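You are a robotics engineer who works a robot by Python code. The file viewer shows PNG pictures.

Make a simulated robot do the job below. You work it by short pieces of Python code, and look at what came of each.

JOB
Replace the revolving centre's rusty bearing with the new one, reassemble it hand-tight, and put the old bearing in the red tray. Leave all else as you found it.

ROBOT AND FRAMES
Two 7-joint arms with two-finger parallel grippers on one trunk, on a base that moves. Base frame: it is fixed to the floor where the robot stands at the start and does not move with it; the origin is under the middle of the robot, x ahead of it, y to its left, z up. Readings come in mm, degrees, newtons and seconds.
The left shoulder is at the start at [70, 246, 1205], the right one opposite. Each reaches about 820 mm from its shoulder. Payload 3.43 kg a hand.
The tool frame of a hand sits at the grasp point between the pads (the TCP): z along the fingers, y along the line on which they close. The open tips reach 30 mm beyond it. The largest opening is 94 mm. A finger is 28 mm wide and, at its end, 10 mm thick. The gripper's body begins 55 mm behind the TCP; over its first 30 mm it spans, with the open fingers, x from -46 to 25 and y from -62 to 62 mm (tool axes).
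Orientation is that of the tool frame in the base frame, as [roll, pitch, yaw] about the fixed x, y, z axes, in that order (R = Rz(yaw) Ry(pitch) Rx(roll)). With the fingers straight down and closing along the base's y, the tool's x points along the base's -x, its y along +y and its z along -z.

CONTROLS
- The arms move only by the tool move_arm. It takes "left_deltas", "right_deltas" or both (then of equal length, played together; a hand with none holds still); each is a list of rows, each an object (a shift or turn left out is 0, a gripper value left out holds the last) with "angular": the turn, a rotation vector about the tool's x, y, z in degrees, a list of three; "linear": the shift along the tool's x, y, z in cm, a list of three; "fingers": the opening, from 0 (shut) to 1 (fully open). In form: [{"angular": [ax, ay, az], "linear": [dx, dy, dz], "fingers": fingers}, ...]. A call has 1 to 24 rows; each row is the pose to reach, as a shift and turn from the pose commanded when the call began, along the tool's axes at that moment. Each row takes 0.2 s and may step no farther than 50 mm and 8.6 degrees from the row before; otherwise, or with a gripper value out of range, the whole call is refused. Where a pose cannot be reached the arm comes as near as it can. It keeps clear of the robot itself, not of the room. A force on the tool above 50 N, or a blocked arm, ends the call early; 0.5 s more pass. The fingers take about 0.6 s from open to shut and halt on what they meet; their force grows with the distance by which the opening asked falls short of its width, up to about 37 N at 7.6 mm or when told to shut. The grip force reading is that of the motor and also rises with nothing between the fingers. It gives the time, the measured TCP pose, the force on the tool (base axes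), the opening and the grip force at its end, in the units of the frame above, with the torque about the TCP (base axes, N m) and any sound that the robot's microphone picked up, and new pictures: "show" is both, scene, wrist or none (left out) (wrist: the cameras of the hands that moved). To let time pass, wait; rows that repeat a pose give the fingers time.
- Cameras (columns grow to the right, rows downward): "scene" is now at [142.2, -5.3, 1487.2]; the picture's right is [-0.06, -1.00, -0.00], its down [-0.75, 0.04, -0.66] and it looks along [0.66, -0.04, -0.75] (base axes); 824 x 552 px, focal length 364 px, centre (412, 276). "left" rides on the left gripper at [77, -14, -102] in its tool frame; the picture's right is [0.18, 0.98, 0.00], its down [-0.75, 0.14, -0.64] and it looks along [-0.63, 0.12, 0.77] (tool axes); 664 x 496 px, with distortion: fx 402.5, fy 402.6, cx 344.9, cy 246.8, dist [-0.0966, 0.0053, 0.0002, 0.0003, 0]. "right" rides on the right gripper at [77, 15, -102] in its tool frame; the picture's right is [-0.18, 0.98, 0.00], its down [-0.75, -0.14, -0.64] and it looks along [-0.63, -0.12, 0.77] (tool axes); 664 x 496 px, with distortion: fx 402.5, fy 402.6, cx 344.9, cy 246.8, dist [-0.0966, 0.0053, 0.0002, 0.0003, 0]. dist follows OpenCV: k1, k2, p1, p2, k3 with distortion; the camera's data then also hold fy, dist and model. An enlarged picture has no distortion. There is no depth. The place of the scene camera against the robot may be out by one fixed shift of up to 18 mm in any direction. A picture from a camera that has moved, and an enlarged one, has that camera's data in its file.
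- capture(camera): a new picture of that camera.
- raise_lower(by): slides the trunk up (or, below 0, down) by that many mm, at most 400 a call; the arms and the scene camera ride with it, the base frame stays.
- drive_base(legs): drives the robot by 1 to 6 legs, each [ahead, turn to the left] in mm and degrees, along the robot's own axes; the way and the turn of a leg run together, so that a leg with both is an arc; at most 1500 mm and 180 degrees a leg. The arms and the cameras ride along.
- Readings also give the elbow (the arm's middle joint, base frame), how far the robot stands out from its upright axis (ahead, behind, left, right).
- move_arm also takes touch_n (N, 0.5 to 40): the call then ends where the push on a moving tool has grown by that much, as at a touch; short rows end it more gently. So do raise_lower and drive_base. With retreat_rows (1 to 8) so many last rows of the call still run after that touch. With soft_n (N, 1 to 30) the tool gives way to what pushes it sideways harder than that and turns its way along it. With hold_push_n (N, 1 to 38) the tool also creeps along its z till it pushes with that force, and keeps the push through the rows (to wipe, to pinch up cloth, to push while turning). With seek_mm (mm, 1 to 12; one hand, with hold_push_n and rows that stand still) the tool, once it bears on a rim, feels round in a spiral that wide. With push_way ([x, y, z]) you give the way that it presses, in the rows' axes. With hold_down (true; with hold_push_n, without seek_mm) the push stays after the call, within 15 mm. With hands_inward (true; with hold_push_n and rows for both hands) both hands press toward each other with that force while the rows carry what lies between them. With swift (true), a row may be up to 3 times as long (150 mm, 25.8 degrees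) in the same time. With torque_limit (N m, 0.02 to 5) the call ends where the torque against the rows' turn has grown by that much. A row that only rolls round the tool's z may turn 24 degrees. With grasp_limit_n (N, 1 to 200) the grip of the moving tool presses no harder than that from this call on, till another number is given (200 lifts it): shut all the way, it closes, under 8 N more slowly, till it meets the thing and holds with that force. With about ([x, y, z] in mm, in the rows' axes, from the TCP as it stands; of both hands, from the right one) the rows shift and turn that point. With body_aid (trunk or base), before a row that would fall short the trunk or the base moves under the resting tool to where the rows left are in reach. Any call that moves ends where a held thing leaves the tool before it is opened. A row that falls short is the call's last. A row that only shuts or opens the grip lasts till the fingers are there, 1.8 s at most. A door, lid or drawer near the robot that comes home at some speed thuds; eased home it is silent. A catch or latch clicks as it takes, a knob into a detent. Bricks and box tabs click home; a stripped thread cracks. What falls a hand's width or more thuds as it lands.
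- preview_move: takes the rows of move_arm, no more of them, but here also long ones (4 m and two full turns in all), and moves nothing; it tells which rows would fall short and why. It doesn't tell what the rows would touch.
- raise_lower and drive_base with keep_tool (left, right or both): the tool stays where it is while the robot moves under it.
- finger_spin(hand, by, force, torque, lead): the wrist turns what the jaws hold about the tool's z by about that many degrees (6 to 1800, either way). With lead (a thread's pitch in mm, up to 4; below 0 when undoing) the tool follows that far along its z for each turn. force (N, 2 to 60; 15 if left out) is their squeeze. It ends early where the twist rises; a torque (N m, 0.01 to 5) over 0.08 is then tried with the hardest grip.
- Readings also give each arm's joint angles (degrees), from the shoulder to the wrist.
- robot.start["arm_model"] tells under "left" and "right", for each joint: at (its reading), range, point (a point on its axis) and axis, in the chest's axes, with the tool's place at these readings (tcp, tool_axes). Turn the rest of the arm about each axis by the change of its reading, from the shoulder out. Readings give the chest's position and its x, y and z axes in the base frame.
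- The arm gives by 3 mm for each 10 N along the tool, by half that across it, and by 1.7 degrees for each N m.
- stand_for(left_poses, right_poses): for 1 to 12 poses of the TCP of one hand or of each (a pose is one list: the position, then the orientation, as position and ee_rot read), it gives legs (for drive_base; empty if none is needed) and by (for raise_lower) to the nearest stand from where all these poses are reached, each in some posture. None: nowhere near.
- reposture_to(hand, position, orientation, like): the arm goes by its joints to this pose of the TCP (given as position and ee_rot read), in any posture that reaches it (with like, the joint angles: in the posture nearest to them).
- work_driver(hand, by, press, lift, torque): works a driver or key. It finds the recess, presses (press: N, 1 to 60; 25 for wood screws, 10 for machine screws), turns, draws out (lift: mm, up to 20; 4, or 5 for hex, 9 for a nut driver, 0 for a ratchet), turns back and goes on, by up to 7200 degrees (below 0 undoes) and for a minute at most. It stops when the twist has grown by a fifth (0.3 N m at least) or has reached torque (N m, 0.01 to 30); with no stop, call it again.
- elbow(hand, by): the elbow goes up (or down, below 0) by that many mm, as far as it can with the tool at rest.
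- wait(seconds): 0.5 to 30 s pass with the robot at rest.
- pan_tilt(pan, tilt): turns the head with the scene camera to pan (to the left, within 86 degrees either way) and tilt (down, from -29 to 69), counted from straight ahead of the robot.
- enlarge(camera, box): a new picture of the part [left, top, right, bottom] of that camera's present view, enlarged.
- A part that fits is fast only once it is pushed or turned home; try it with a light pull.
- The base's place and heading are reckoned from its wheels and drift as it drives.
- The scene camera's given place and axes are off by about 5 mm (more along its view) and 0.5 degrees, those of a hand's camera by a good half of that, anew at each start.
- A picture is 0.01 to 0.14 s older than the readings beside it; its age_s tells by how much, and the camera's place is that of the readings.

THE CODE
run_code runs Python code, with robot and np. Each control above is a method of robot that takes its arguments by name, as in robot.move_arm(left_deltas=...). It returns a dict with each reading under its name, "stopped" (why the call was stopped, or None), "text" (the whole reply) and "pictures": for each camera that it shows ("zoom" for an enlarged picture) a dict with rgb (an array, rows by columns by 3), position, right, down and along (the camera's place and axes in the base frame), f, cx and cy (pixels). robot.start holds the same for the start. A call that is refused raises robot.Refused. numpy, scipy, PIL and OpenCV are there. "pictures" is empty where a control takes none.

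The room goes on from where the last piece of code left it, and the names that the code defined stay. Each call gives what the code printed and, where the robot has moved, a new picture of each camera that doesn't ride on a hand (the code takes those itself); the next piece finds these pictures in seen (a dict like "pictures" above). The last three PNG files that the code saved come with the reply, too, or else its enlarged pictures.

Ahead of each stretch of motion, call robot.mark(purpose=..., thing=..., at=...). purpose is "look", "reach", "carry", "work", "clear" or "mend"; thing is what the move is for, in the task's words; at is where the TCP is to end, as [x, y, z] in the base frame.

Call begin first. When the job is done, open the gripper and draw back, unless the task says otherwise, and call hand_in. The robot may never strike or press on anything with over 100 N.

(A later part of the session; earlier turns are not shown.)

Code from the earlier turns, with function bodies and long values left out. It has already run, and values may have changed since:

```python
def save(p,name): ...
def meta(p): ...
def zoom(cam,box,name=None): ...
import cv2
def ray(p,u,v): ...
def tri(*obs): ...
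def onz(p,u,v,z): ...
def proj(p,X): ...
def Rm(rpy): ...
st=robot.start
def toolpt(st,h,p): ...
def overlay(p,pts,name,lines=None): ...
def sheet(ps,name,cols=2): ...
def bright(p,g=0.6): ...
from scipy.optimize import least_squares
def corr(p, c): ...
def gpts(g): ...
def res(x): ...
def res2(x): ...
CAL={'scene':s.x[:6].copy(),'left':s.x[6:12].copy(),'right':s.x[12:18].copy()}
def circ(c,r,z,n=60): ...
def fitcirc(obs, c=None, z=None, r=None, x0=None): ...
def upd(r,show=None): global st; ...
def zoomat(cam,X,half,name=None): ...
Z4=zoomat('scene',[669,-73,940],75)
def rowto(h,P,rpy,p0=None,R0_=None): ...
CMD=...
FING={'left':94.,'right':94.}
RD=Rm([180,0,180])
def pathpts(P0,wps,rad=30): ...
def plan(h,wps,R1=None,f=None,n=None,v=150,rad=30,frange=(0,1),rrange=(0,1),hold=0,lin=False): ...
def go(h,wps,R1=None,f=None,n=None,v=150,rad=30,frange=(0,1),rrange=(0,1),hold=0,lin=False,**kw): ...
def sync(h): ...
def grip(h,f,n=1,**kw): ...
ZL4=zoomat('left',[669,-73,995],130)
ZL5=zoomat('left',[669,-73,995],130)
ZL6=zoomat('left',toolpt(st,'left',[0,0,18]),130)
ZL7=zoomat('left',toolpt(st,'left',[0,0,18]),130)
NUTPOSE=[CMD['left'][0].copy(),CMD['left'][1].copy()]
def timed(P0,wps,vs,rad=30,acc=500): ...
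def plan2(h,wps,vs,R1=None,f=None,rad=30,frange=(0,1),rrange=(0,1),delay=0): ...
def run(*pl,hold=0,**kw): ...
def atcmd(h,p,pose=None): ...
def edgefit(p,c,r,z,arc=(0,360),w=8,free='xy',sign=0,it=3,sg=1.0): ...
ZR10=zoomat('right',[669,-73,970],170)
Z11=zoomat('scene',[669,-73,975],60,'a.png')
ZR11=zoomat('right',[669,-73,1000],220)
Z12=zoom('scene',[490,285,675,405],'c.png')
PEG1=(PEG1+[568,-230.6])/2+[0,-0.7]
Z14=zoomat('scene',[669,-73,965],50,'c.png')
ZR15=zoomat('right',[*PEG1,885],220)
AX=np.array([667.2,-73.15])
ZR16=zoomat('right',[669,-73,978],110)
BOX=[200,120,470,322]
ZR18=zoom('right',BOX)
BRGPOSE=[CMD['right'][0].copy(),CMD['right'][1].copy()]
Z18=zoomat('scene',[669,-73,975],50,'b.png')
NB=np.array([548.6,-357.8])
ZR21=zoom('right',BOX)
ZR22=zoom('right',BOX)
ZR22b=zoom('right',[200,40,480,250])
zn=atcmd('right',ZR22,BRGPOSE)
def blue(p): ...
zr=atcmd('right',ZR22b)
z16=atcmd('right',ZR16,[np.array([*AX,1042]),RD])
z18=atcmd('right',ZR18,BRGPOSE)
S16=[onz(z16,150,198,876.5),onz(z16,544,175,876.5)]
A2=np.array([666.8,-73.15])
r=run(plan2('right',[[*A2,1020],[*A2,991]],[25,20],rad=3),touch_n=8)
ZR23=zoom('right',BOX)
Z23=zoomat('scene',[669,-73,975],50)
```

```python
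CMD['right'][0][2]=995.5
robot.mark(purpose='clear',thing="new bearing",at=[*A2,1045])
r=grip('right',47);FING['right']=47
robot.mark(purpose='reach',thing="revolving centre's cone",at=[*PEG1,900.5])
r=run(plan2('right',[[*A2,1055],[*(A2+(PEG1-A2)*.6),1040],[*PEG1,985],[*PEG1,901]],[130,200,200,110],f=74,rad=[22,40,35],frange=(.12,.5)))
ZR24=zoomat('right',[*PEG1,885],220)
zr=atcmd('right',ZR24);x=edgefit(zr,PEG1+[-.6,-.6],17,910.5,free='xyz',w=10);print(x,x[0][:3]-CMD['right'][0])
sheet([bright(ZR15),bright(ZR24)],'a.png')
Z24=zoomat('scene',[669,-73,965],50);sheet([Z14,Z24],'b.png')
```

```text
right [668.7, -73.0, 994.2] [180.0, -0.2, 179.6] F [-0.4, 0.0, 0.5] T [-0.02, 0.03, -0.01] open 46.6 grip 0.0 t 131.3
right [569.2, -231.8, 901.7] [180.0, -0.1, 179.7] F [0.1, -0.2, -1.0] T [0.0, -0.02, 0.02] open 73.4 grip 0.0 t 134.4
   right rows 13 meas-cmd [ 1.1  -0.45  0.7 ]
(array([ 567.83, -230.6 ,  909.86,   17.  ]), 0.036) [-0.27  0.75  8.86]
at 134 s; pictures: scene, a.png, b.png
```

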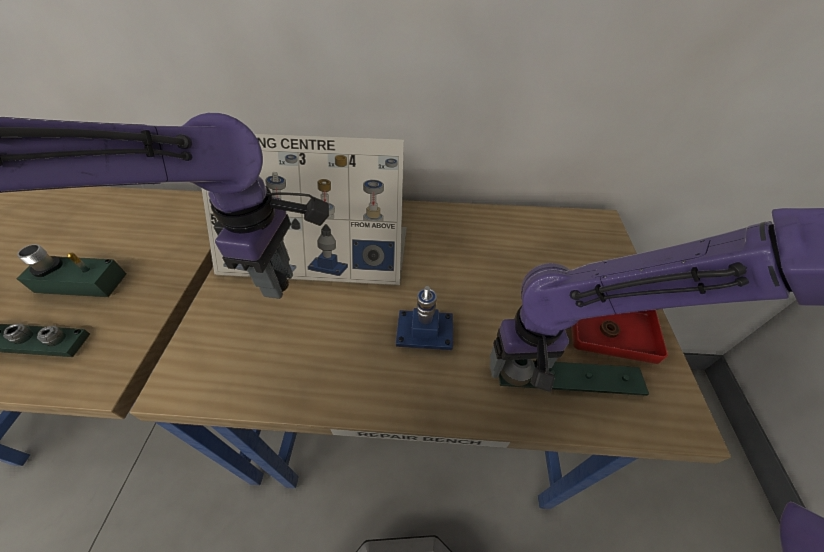

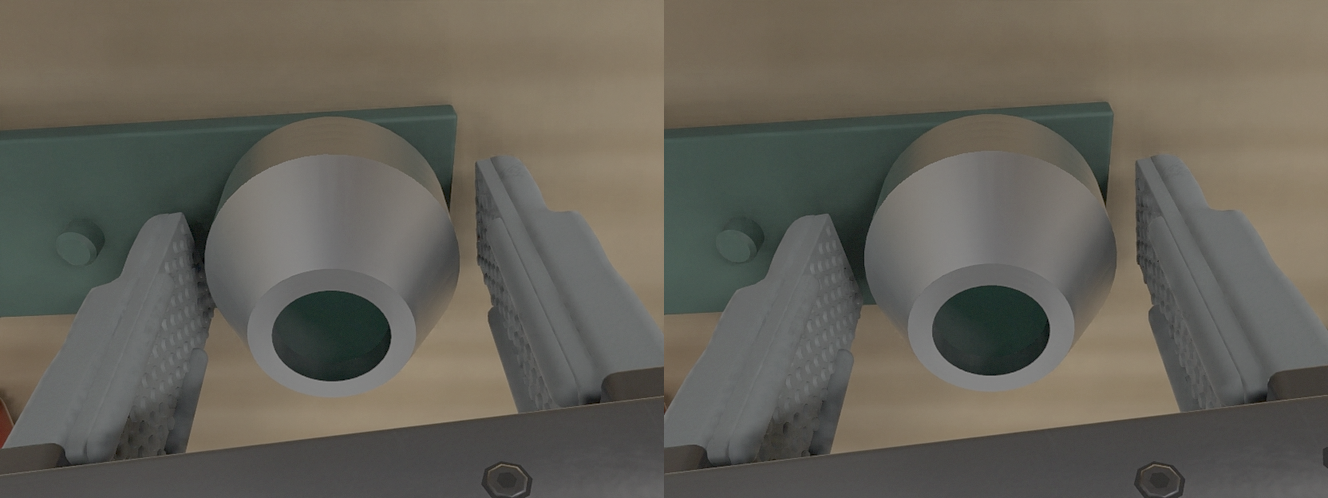

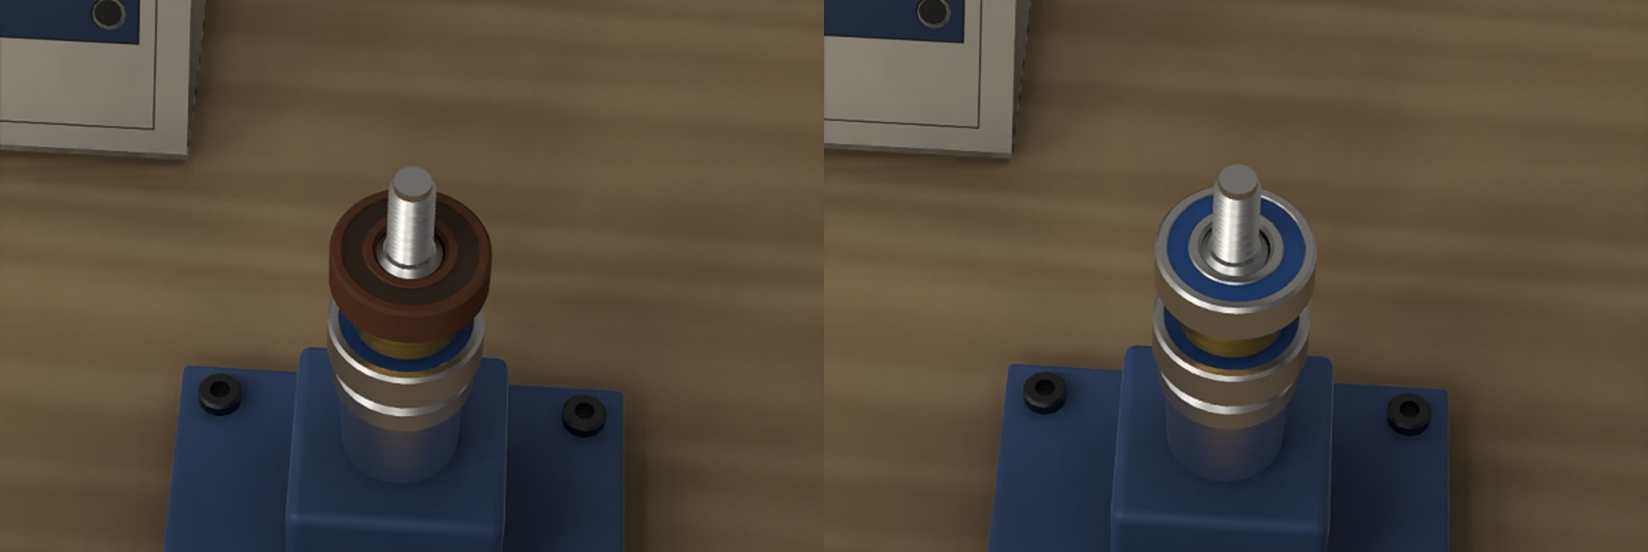

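```python
r=upd(robot.move_arm(right_deltas=[{'linear':[0,.06,.12],'fingers':66/94},{'linear':[0,.06,.12],'fingers':0}]),'right')
CMD['right'][0]=CMD['right'][0]+[0,.6,-1.2];FING['right']=57
assert 55<r['right_opening']<59
P=CMD['right'][0][:2].copy();A3=np.array([667.4,-73.1])
robot.mark(purpose='carry',thing="revolving centre's cone (back over the bearings)",at=[*A3,971])
r=run(plan2('right',[[*P,915],[*P,985],[*(A3+(P-A3)*.5),1052],[*A3,1056],[*A3,1040]],[60,170,200,150,60],rad=[5,40,35,14]))
ZR25=zoomat('right',[669,-73,1000],220)
zr=atcmd('right',ZR25);z11=atcmd('right',ZR11,[np.array([667.8,-73.1,1046]),RD])
print('then',edgefit(z11,[666.5,-73.3],17,1056,free='xyz',w=10)[0]-[667.8,-73.1,1046,0],'now',edgefit(zr,[666.5,-73.3],17,1050,free='xyz',w=10)[0]-[*A3,1040,0])
S11=[onz(z11,u,v,876.5) for u,v in [(220,46),(437,31),(428,176),(243,187)]];print(S11)
overlay(dict(zr,rgb=bright(zr)),S11,'a.png')
Z25=zoomat('scene',[669,-73,975],60,'b.png')
```

```text
right [569.3, -231.3, 901.6] [179.9, -0.1, 179.8] F [-0.3, -2.2, 2.6] T [-0.06, -0.01, 0.02] open 57.0 grip 36.6 t 135.4
right [667.6, -72.1, 1038.0] [179.9, -0.2, 179.7] F [0.5, -1.0, -4.2] T [0.0, 0.0, 0.02] open 57.0 grip 37.4 t 138.3
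   right rows 12 meas-cmd [ 0.2  1.  -2. ]
then [-1.33 -0.23 10.41 17.  ] now [-0.1  -0.15  9.8  17.  ]
[array([ 631.9, -112.6,  876.5]), array([643.1, -23.6, 876.5]), array([702.6, -31.4, 876.5]), array([ 691.5, -119.9,  876.5])]
at 138 s; pictures: scene, a.png, b.png
```

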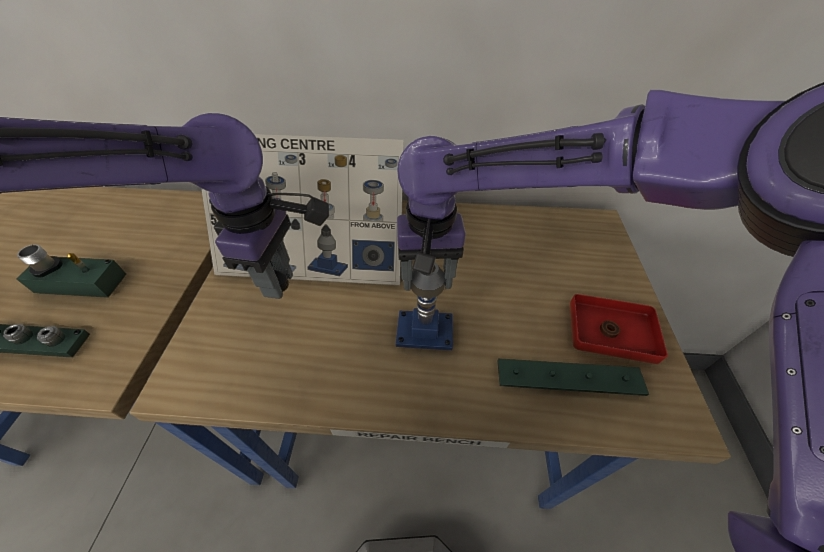

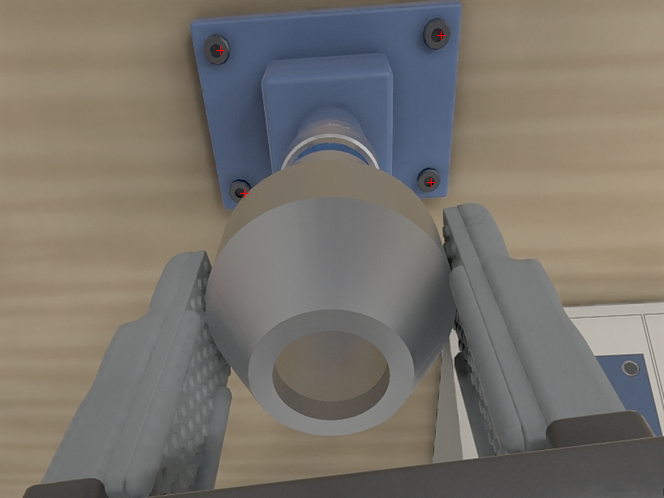

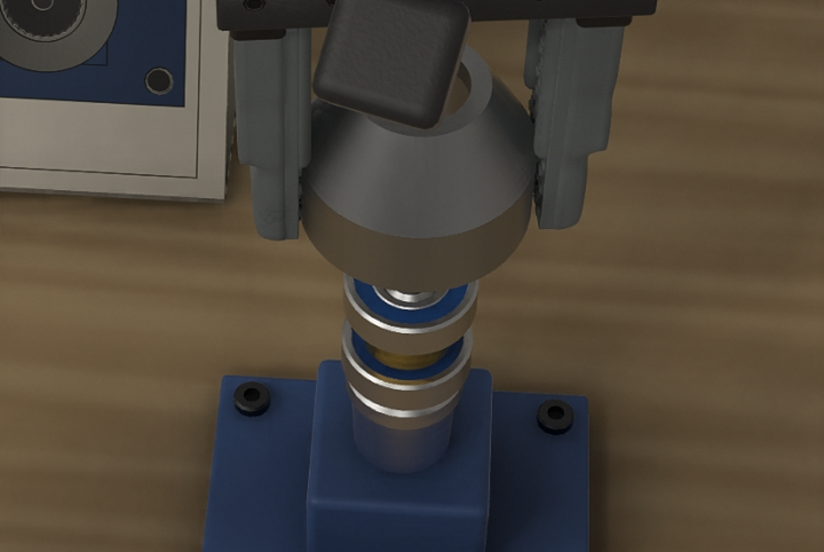

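```python
def match(pa,ua,pb,ub,w=13,s=7):
    ga=cv2.cvtColor(bright(pa),cv2.COLOR_RGB2GRAY);gb=cv2.cvtColor(bright(pb),cv2.COLOR_RGB2GRAY);k=4
    T=cv2.resize(cv2.getRectSubPix(ga,(2*w+1,2*w+1),tuple(map(float,ua))),None,fx=k,fy=k,interpolation=cv2.INTER_CUBIC)
    I=cv2.resize(cv2.getRectSubPix(gb,(2*(w+s)+1,2*(w+s)+1),tuple(map(float,ub))),None,fx=k,fy=k,interpolation=cv2.INTER_CUBIC)
    m=cv2.matchTemplate(I,T,cv2.TM_CCOEFF_NORMED);_,mx,_,l=cv2.minMaxLoc(m);return np.array(ub)+np.array(l)/k-s,mx
Rt=Rm([-179.8,-0.2,180.0]);Rn=Rm([179.93,-0.18,179.7]);P11=np.array([667.8,-73.1,1045])
z11=atcmd('right',ZR11,[P11,Rt]);uv=[(220,46),(437,31),(428,176)]
def onz2(p,u,v,z):
    o,d=ray(p,u,v);return o+d*(z-o[2])/d[2]
Sw=[onz2(z11,*u,876.5) for u in uv];ms=[match(ZR11,u,ZR25,proj(zr,X)) for u,X in zip(uv,S11)];print(ms)
sol=least_squares(lambda P:np.r_[np.concatenate([proj(atcmd('right',ZR25,[P,Rn]),X)-m[0] for X,m in zip(Sw,ms)])/.3,(P[2]-1038.3)/1],[667,-73,1039]);Pn=sol.x;print(Pn,sol.fun)
axis_w=P11+Rt@[1.33,-.23,75+20]
tgt=axis_w-Rn@[.2,-.15,20];print(axis_w,tgt)
zs=corr(Z25,CAL['scene']);zs11=corr(Z11,CAL['scene'])
print(edgefit(zs11,[668.5,-72.8],28.9,1033,free='xy',w=12,arc=(95,265)),edgefit(zs,[668.5,-72],28.9,1033+Pn[2]-1045-.6,free='xy',w=12,arc=(95,265)))
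```

```text
[(array([216.72,  50.81]), 0.9639301896095276), (array([437.07,  34.78]), 0.9660221934318542), (array([428.49, 181.14]), 0.9769222140312195)]
[ 667.32  -72.56 1039.49] [-0.59  1.34 -0.26 -0.88  0.98 -0.4   1.19]
[666.14 -73.66 950.01] [666.4  -73.54 970.01]
(array([ 669.09,  -73.34, 1033.  ,   28.9 ]), 0.051) (array([ 669.58,  -72.85, 1026.89,   28.9 ]), 0.067)
at 138 s; pictures: none, as the robot has not moved
```

```python
CMD['right']=[Pn.copy(),Rn.copy()];A4=np.array([666.45,-73.45])
r=run(plan2('right',[[*A4,1018],[*A4,965]],[25,22],rad=3),touch_n=10)
CMD['right']=[np.array([*A4,r['right_position'][2]+.5]),Rn.copy()]
ZR26=zoomat('right',[669,-73,970],170)
sheet([bright(ZR10),bright(ZR26)],'a.png')
```

```text
STOPPED: stopped in row 17 (right hand): the force on the tool changed by as much as was asked; the commanded pose now lies on the row's line, as far along as the tool got
right [668.0, -74.6, 971.6] [179.9, -0.1, 179.8] F [-0.7, -0.4, -1.9] T [0.04, -0.01, 0.04] open 57.0 grip 36.9 t 142.6
   right rows 17 meas-cmd [ 1.55 -1.15  6.6 ]
at 143 s; pictures: scene, a.png
```

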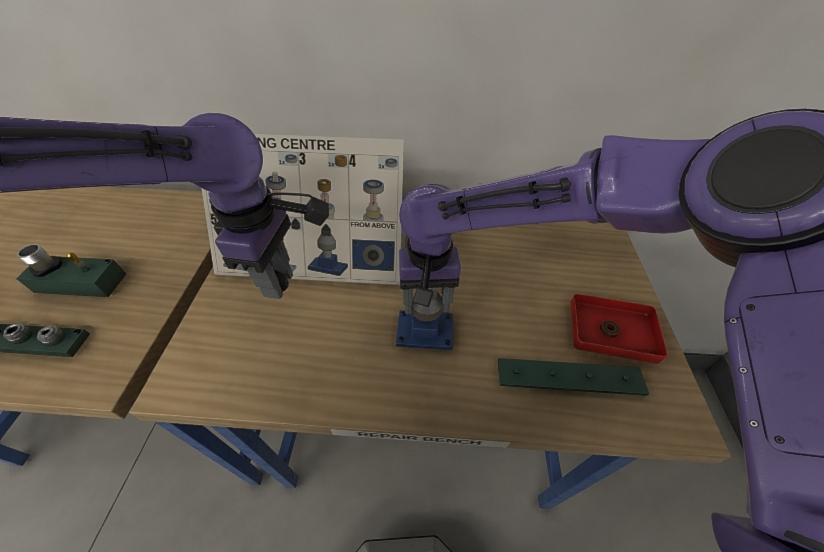

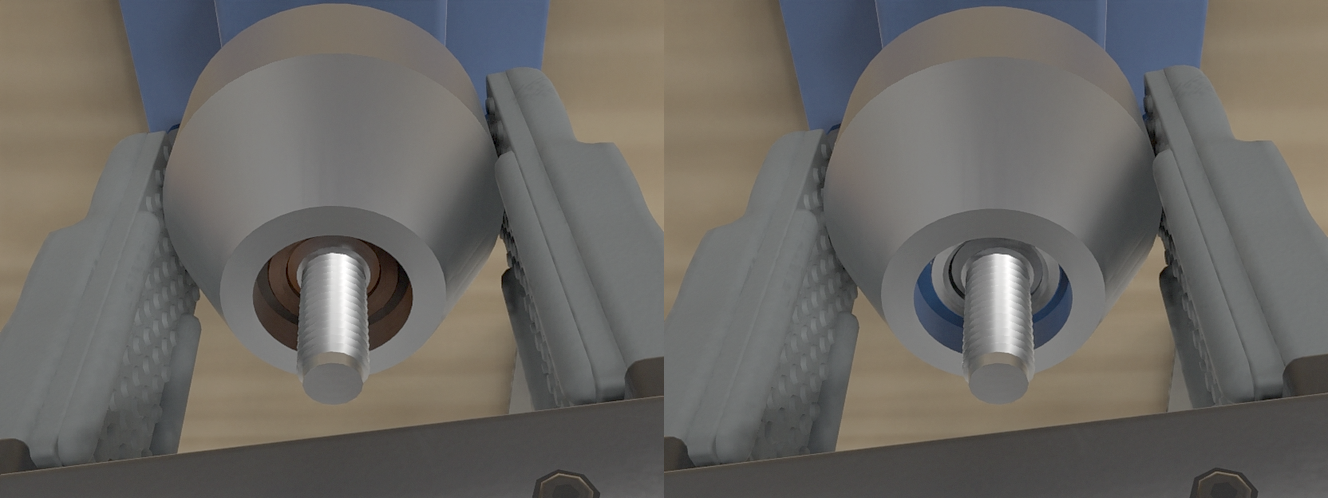

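```python
robot.mark(purpose='clear',thing="revolving centre's cone",at=[530,-290,1100])
r=grip('right',72);FING['right']=72
NP=NUTPOSE[0]
robot.mark(purpose='carry',thing="revolving centre's point nut (back onto the stud)",at=[float(a) for a in NP])
r=run(plan2('right',[[*A4,1060],[530,-290,1100]],[130,220],f=94,rad=25,frange=(.3,.9)),
      plan2('left',[NP+[0,0,48],NP+[0,0,13]],[220,70],rad=22,delay=6))
ZL27=zoomat('left',toolpt(st,'left',[0,0,18]),130);sheet([bright(ZL7),bright(ZL27)],'a.png')
Z27=zoomat('scene',[669,-73,980],70,'b.png')
l7=atcmd('left',ZL7,NUTPOSE);l27=atcmd('left',ZL27)
for nm,p,dz in (('then',l7,0),('now',l27,13)):
    print(nm,'cone top',edgefit(p,[668,-73],17,980.5,free='xy',w=14,arc=(190,330)),'nut tip',edgefit(p,[668,-73],4,1029+dz,free='xy',w=14))
```

```text
right [667.2, -73.5, 971.0] [180.0, -0.1, 179.8] F [-0.9, -0.7, -0.4] T [0.03, 0.02, 0.0] open 72.1 grip 0.1 t 143.3
right [530.6, -289.5, 1099.7] [-179.8, 0.2, 179.7] F [0.1, -0.9, 0.3] T [0.03, -0.03, -0.01] open 93.3 grip 0.0 t 147.1
left [669.1, -74.1, 1039.5] [179.8, -0.2, -103.0] F [-0.1, -0.5, -1.1] T [0.0, 0.02, -0.01] open 29.1 grip 35.7 t 147.1
   right rows 16 meas-cmd [ 0.6  0.5 -0.3]
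   left rows 16 meas-cmd [ 1.1 -0.3  0.9]
then cone top (array([667.58, -72.46, 980.5 ,  17.  ]), 0.007) nut tip (array([ 668.17,  -74.68, 1029.  ,    4.  ]), 0.036)
now cone top (array([666.42, -71.9 , 980.5 ,  17.  ]), 0.028) nut tip (array([ 668.15,  -74.63, 1042.  ,    4.  ]), 0.029)
at 147 s; pictures: scene, a.png, b.png
```

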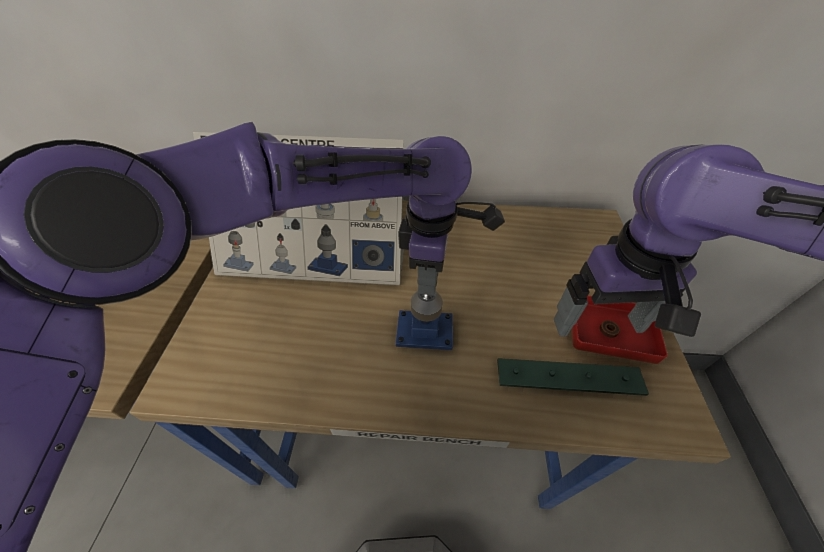

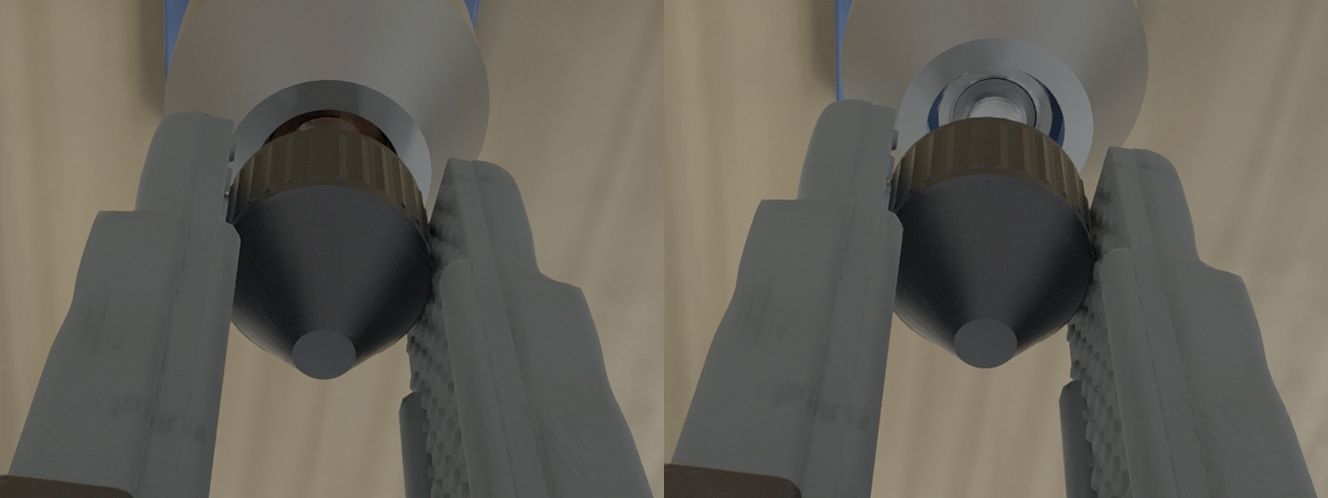

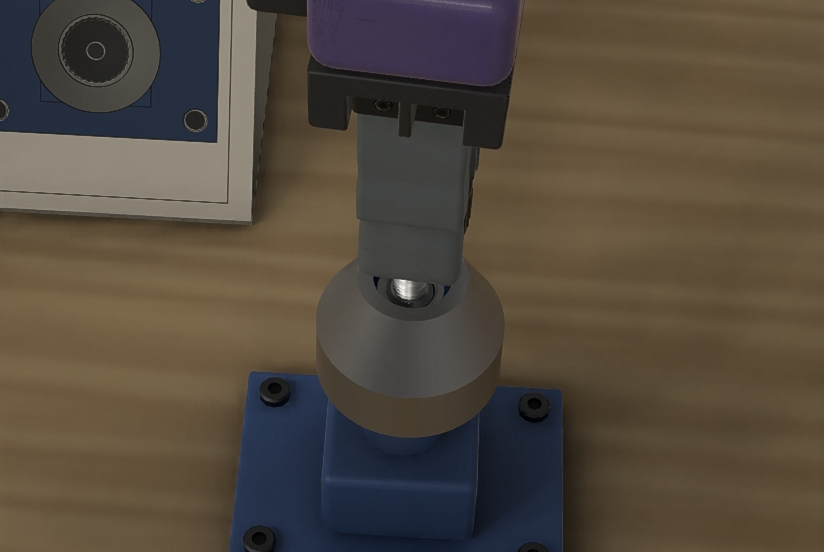

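```python
N2=NP[:2]+[-1.0,0.7]
r=run(plan2('left',[[*N2,1034],[*N2,1014]],[20,15],rad=2),touch_n=5)
CMD['left'][0]=np.array([*N2,r['left_position'][2]]);CMD['left'][1]=NUTPOSE[1].copy()
ZL28=zoomat('left',toolpt(st,'left',[0,0,18]),130);sheet([bright(ZL6),bright(ZL28)],'a.png')
I=[np.zeros(3),RD]
for nm,p in (('L4',ZL4),('L5',ZL5),('L6',ZL6),('L7',ZL7),('L28',ZL28)):
    q=atcmd('left',p,I);t,e=edgefit(q,[0,0],4,3,free='xy',w=16);print(nm,t,edgefit(q,t[:2],4.04,3,free='xyz',w=4),edgefit(q,t[:2],14.6,-13.3,free='xyr',w=6,arc=(-60,60))[0])
```

```text
STOPPED: stopped in row 8 (left hand): the force on the tool changed by as much as was asked; the commanded pose now lies on the row's line, as far along as the tool got
left [667.5, -72.9, 1019.5] [179.8, -0.2, -102.9] F [-0.4, 1.8, 0.1] T [0.0, 0.04, -0.01] open 29.1 grip 35.7 t 149.2
   left rows 8 meas-cmd [0.5 0.2 5.5]
L4 [0.37 0.15 3.   4.  ] (array([0.19, 0.09, 3.24, 4.04]), 0.035) [  1.51   0.09 -13.3   14.14]
L5 [0.38 0.08 3.   4.  ] (array([0.12, 0.03, 3.32, 4.04]), 0.037) [  2.4    0.16 -13.3   13.57]
L6 [-1.33 -0.18  3.    4.  ] (array([0.35, 0.14, 0.88, 4.04]), 0.035) [ -1.34  -0.04 -13.3   14.76]
L7 [-0.51 -0.28  3.    4.  ] (array([-0.05, -0.2 ,  2.41,  4.04]), 0.036) [  1.89  -0.05 -13.3   13.42]
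L28 [-0.26 -0.15  3.    4.  ] (array([0.7 , 0.03, 1.8 , 4.04]), 0.034) [  1.82  -0.08 -13.3   13.49]
at 149 s; pictures: scene, a.png
```

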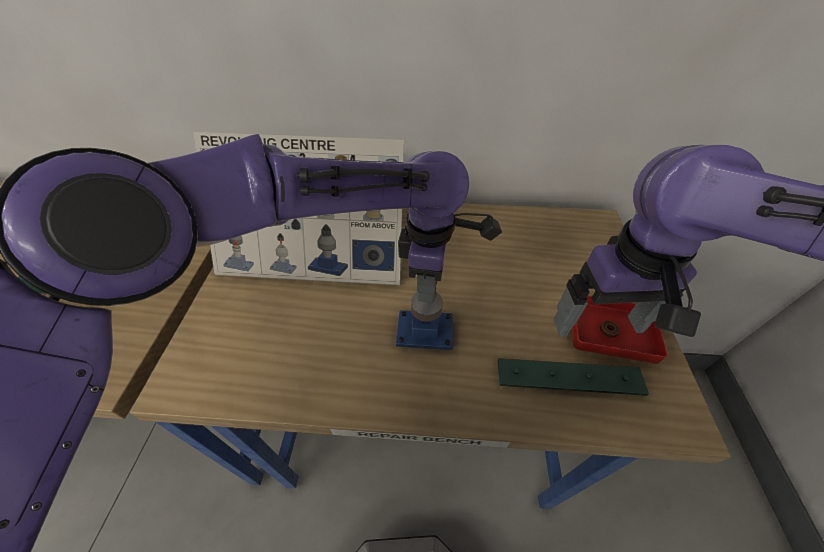

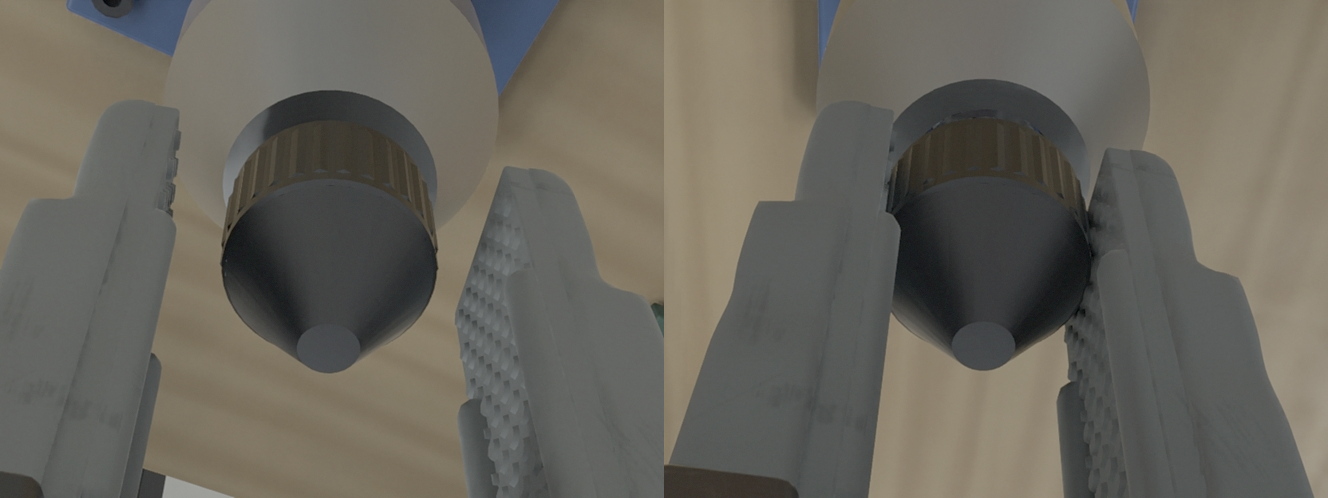

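```python
robot.mark(purpose='work',thing="revolving centre's point nut (screw on hand-tight)",at=[668,-72.6,1013])
r=upd(robot.finger_spin(hand='left',by=1800,force=15,torque=0.7,lead=1.5),'left')
print(r['text'])
ZL29=zoomat('left',toolpt(st,'left',[0,0,18]),130);sheet([bright(ZL5),bright(ZL29)],'a.png')
Z29=zoomat('scene',[669,-73,980],70,'b.png')
```

```text
left [667.1, -71.0, 1011.6] [-180.0, 0.1, -53.0] F [-0.1, 0.3, 0.3] T [0.04, 0.03, -0.02] open 45.6 grip 0.0 t 208.8
time_s: 208.8
left_position: [667.1, -71.0, 1011.6]
left_ee_rot: [-180.0, 0.1, -53.0]
left_force: [-0.1, 0.3, 0.3]
left_mean force: [-0.46, -0.63, -0.44]
left_wrist_torque: [0.04, 0.03, -0.02]
left_opening: 45.6
left_gripper_force: 0.0
left_joint angles: [100.9, -1.3, 73.9, 65.5, -44.1, -96.1, -140.2]
left_elbow: [493.8, 213.3, 1251.9]
right_position: [530.7, -289.2, 1099.9]
right_ee_rot: [-179.7, 0.2, 179.8]
right_force: [0.0, 0.3, -1.2]
right_mean force: [0.11, -0.08, 0.07]
right_wrist_torque: [0.01, 0.01, -0.04]
right_opening: 93.3
right_gripper_force: 0.1
right_joint angles: [163.5, 64.9, 26.1, 126.8, -36.3, -98.4, 74.7]
right_elbow: [273.4, -503.0, 1328.8]
trunk travel left (down, up): [-785.0, 55.0]
robot x, y, heading: [140.3, 2.5, 0.1]
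stands out: [611.0, 272.0, 309.0, 582.0]
chest position: [140.1, 1.8, 1204.6]
chest axes: [[1.0, -0.0005, -0.0004], [0.0005, 1.0, -0.0001], [0.0004, 0.0001, 1.0]]
head pan, tilt: [-3.3, 48.9]
fingers rolled: 1390.0
strokes: 8
at 209 s; pictures: scene, a.png, b.png
```

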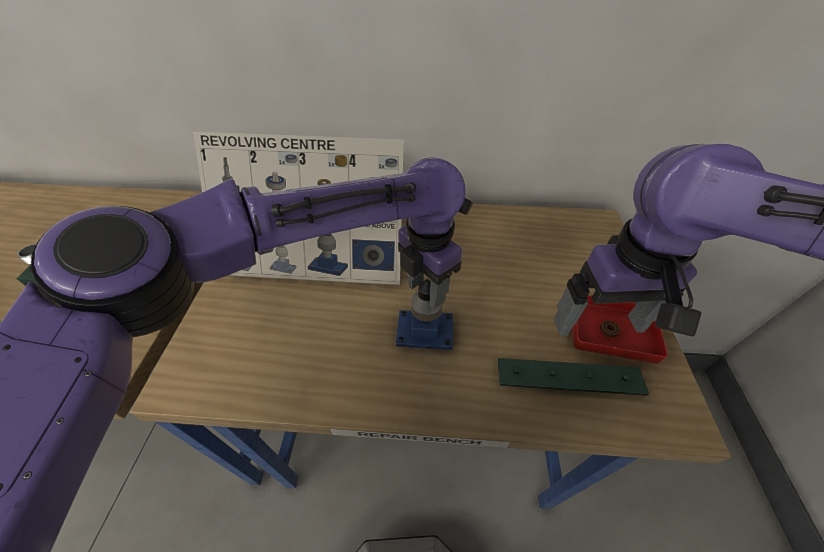

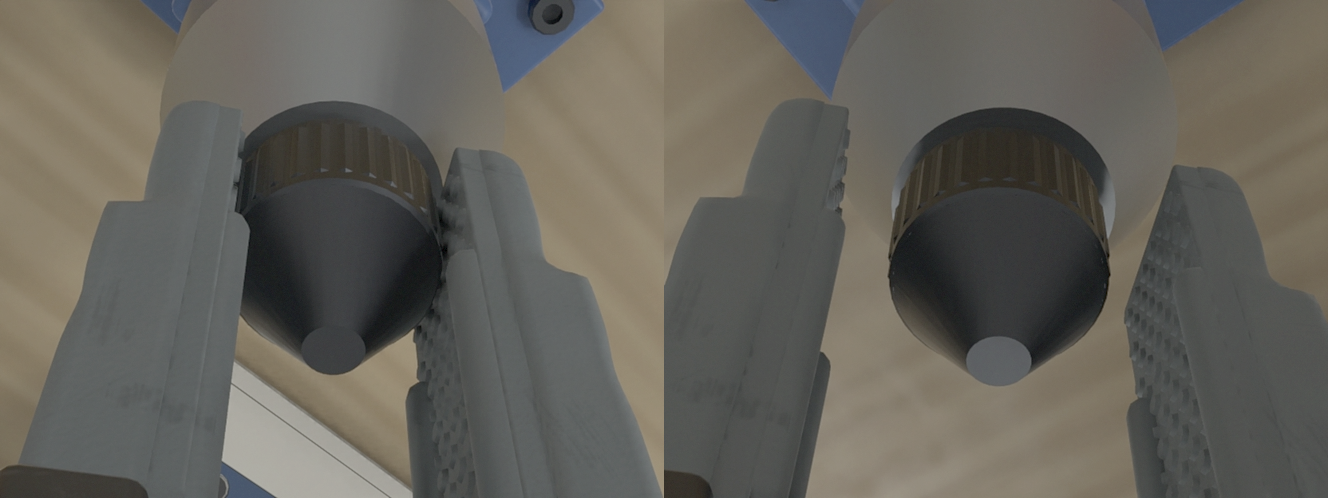

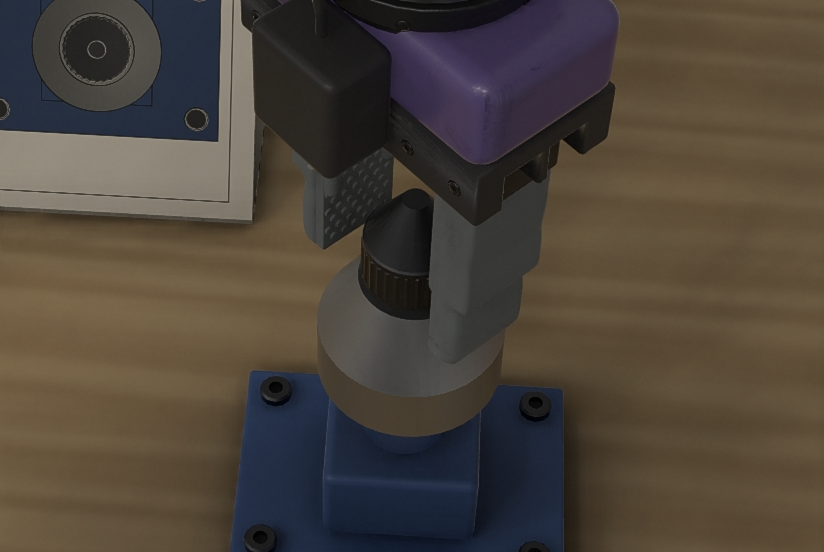

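```python
sync('left');R_=CMD['left'][1];d=R_.T@np.array([1.0,-0.8,2.2])/10
rows=[{'linear':[float(a) for a in d*e],'angular':[0,0,-160*e],'fingers':40/94} for e in (.08,.22,.36,.5,.64,.78,.92,1)]
r=upd(robot.move_arm(left_deltas=rows),'left')
r=upd(robot.finger_spin(hand='left',by=540,force=15,torque=0.7,lead=1.5),'left')
print(r['text'])
ZL30=zoomat('left',toolpt(st,'left',[0,0,18]),130);sheet([bright(ZL5),bright(ZL30)],'a.png')
Z30=zoomat('scene',[669,-73,980],70,'b.png')
```

```text
left [668.1, -73.2, 1014.2] [-179.9, -0.2, 106.9] F [-0.4, 0.0, -0.6] T [0.0, 0.01, -0.03] open 40.5 grip 0.2 t 211.1
STOPPED: it turns too hard, or the strokes slip, at about 0.42 N m
left [667.2, -72.6, 1011.6] [-180.0, -0.2, 91.4] F [-0.4, -0.6, 0.5] T [0.01, 0.03, -0.02] open 46.2 grip 0.0 t 236.8
time_s: 236.8
left_position: [667.2, -72.6, 1011.6]
left_ee_rot: [-180.0, -0.2, 91.4]
left_force: [-0.4, -0.6, 0.5]
left_mean force: [-0.37, -0.17, 0.24]
left_wrist_torque: [0.01, 0.03, -0.02]
left_opening: 46.2
left_gripper_force: 0.0
left_joint angles: [107.8, -4.3, 63.7, 65.0, -35.2, -88.6, -1.6]
left_elbow: [487.0, 202.9, 1281.6]
right_position: [530.4, -289.5, 1099.8]
right_ee_rot: [-179.8, 0.2, 179.7]
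right_force: [0.0, 0.2, 0.7]
right_mean force: [-0.03, -0.08, -0.02]
right_wrist_torque: [-0.03, -0.03, 0.03]
right_opening: 93.3
right_gripper_force: 0.1
right_joint angles: [163.5, 65.0, 26.1, 126.8, -36.3, -98.4, 74.7]
right_elbow: [273.4, -503.0, 1328.8]
trunk travel left (down, up): [-785.0, 55.0]
robot x, y, heading: [140.3, 2.5, 0.1]
stands out: [584.0, 272.0, 309.0, 582.0]
chest position: [140.0, 1.5, 1204.6]
chest axes: [[1.0, -0.0005, -0.0002], [0.0005, 1.0, 0.0002], [0.0002, -0.0002, 1.0]]
head pan, tilt: [-3.3, 48.9]
fingers rolled: 185.0
strokes: 5
stopped: it turns too hard, or the strokes slip, at about 0.42 N m
at 237 s; pictures: scene, a.png, b.png
```

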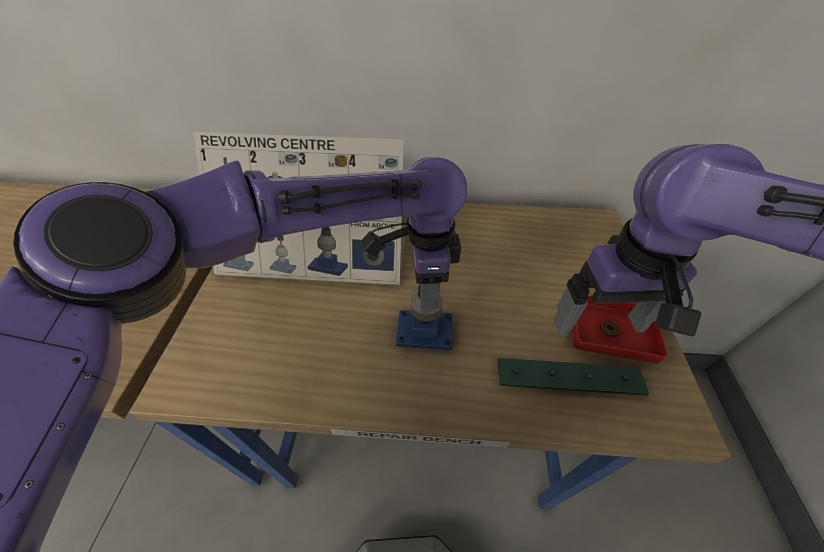

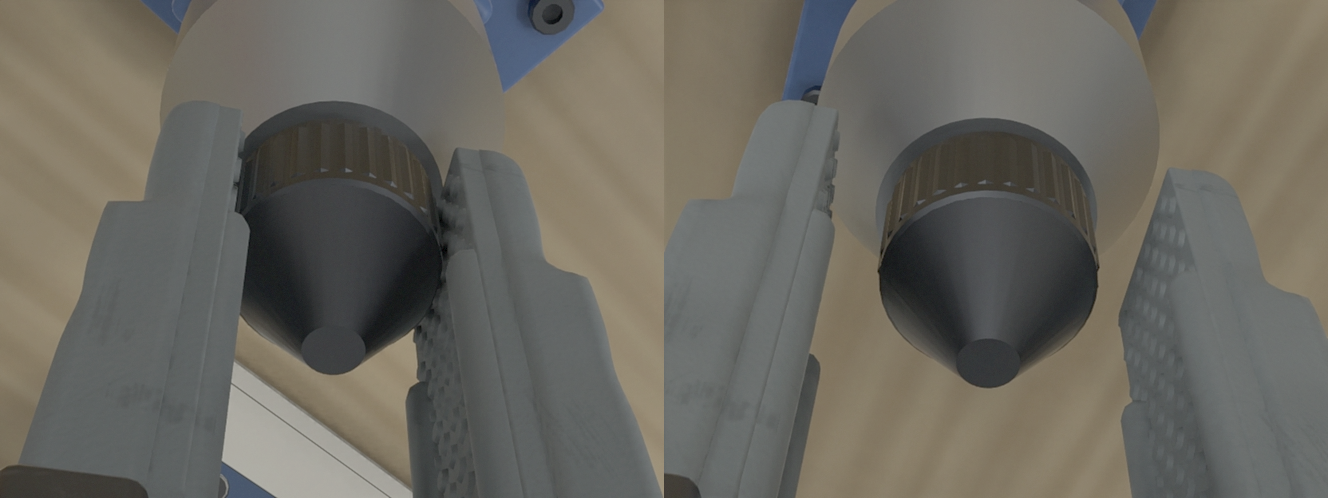

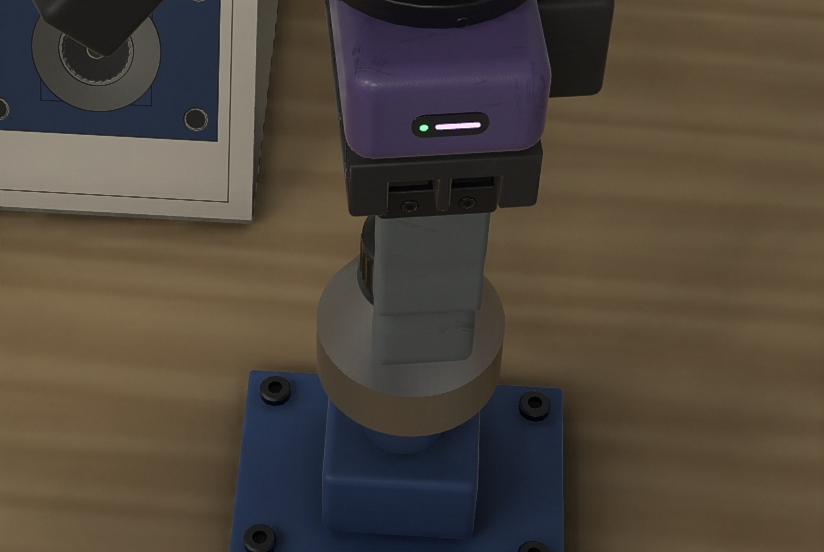

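```python
BX=[215,110,475,305];ZLa=zoom('left',BX)
rows=[{'linear':[0,0,-.1],'fingers':38/94},{'linear':[0,0,-.1],'fingers':0}]+[{'linear':[0,0,-.1],'angular':[0,0,a],'fingers':0} for a in (1,2.5,4,5.5,7)]
r=upd(robot.move_arm(left_deltas=rows,torque_limit=0.8),'left')
print(r['text'][:400])
ZLb=zoom('left',BX);sheet([bright(ZLa,.5),bright(ZLb,.5)],'a.png')
```

```text
left [667.0, -72.8, 1012.0] [-179.9, -0.3, 85.6] F [-2.2, 0.7, 0.2] T [0.0, 0.03, 0.39] open 29.4 grip 37.2 t 239.5
time_s: 239.5
left_position: [667.0, -72.8, 1012.0]
left_ee_rot: [-179.9, -0.3, 85.6]
left_force: [-2.2, 0.7, 0.2]
left_wrist_torque: [0.0, 0.03, 0.39]
left_opening: 29.4
left_gripper_force: 37.2
left_joint angles: [107.4, -4.1, 64.4, 64.9, -35.9, -89.2, -6.8]
left_elbow: [486.7, 199.7, 1280.9]
right_position: [530.4, -289.4, 1099.8]
right_ee_rot: [-179.8, 0.2, 179.8]
right_force: [0.1, 0.6, 0.0]
at 240 s; pictures: scene, a.png
```

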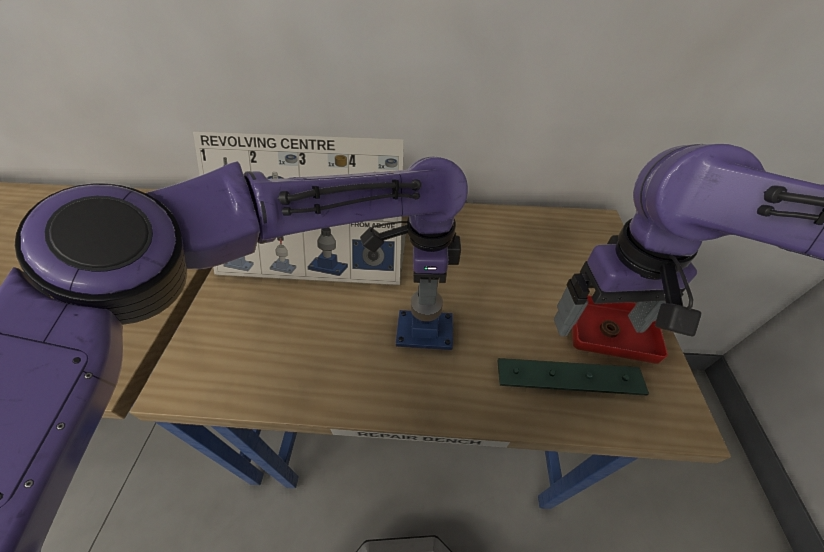

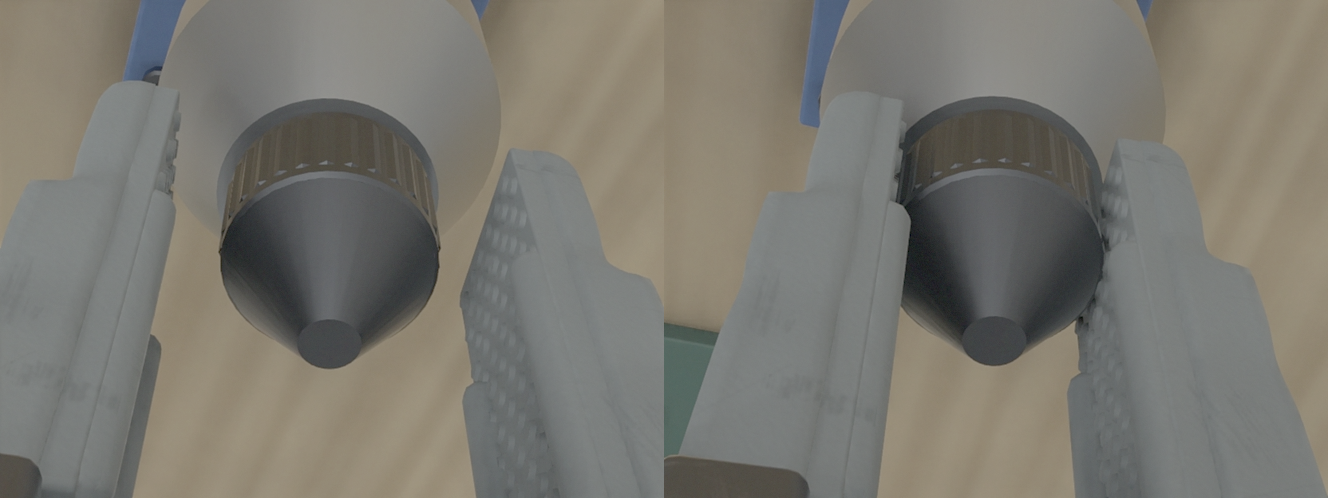

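```python
robot.mark(purpose='clear',thing="revolving centre",at=[590,90,1115])
r=grip('left',48);FING['left']=48;sync('left');P=CMD['left'][0]
r=run(plan2('left',[P+[0,0,70],[590,90,1115]],[120,200],f=94,rad=25,frange=(.1,.8)))
Zf=zoomat('scene',[669,-73,940],75);sheet([Z4,Zf],'a.png')
Zg=zoom('scene',[490,285,675,405]);sheet([Z12,Zg],'b.png')
for nm,u in (('tip',(420,135)),('screw',(531,323)),('screw2',(276,447)),('cone',(415,348))):
    print(nm,match(Z4,u,Zf,u,w=18,s=16)[0]-u)
```

```text
left [667.2, -72.1, 1013.3] [179.9, -0.3, 84.6] F [0.0, 0.0, 0.0] T [-0.03, -0.01, 0.04] open 48.2 grip 0.0 t 240.1
left [591.0, 87.2, 1116.0] [-180.0, -0.1, 84.5] F [-0.1, 0.1, -0.2] T [-0.02, 0.01, -0.03] open 94.3 grip 0.0 t 242.4
   left rows 9 meas-cmd [ 1.  -2.8  1. ]
tip [ 1.5  -1.75]
screw [1.75 0.25]
screw2 [0. 1.]
cone [2.75 0.75]
at 242 s; pictures: scene, a.png, b.png
```

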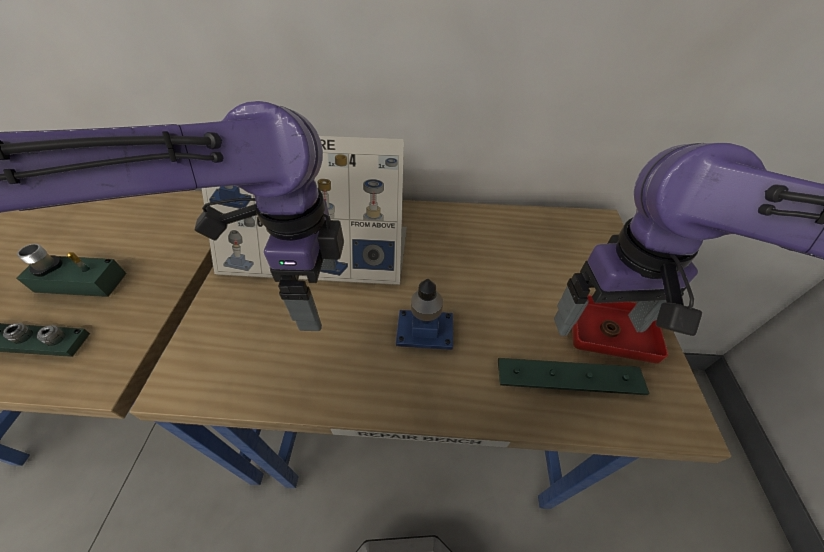

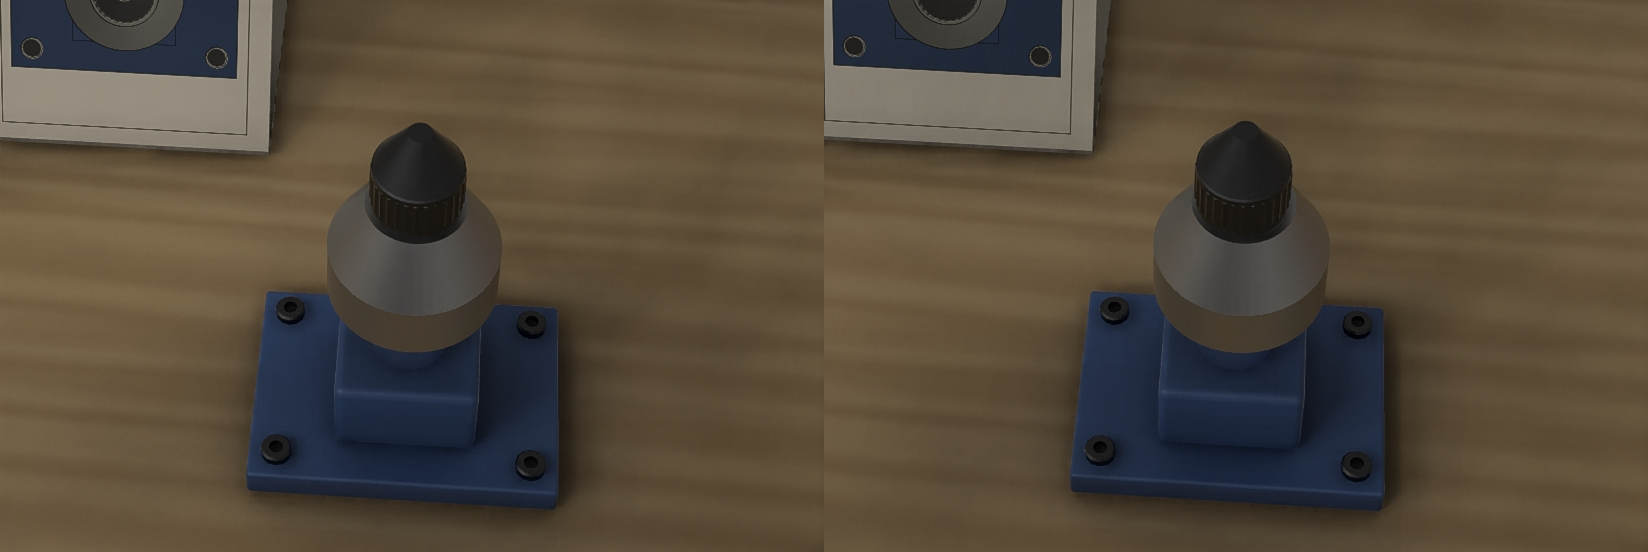

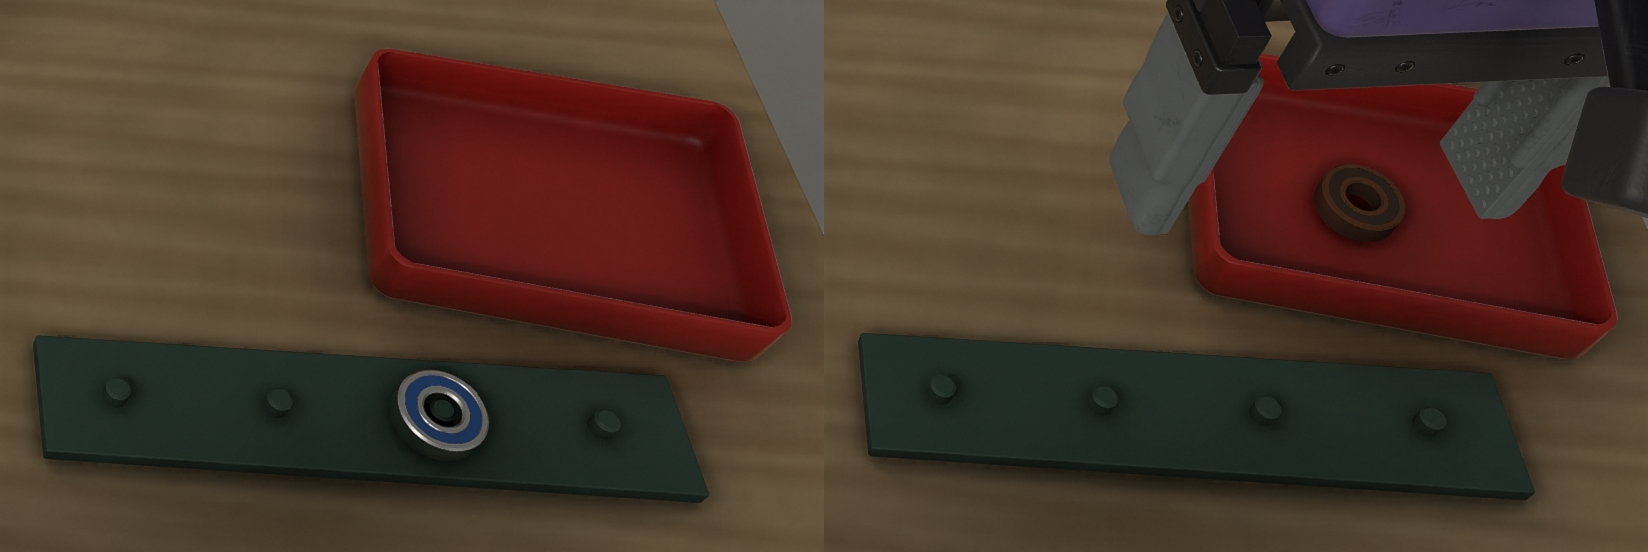

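Request:
hand_in()

```text
Handed in.
```

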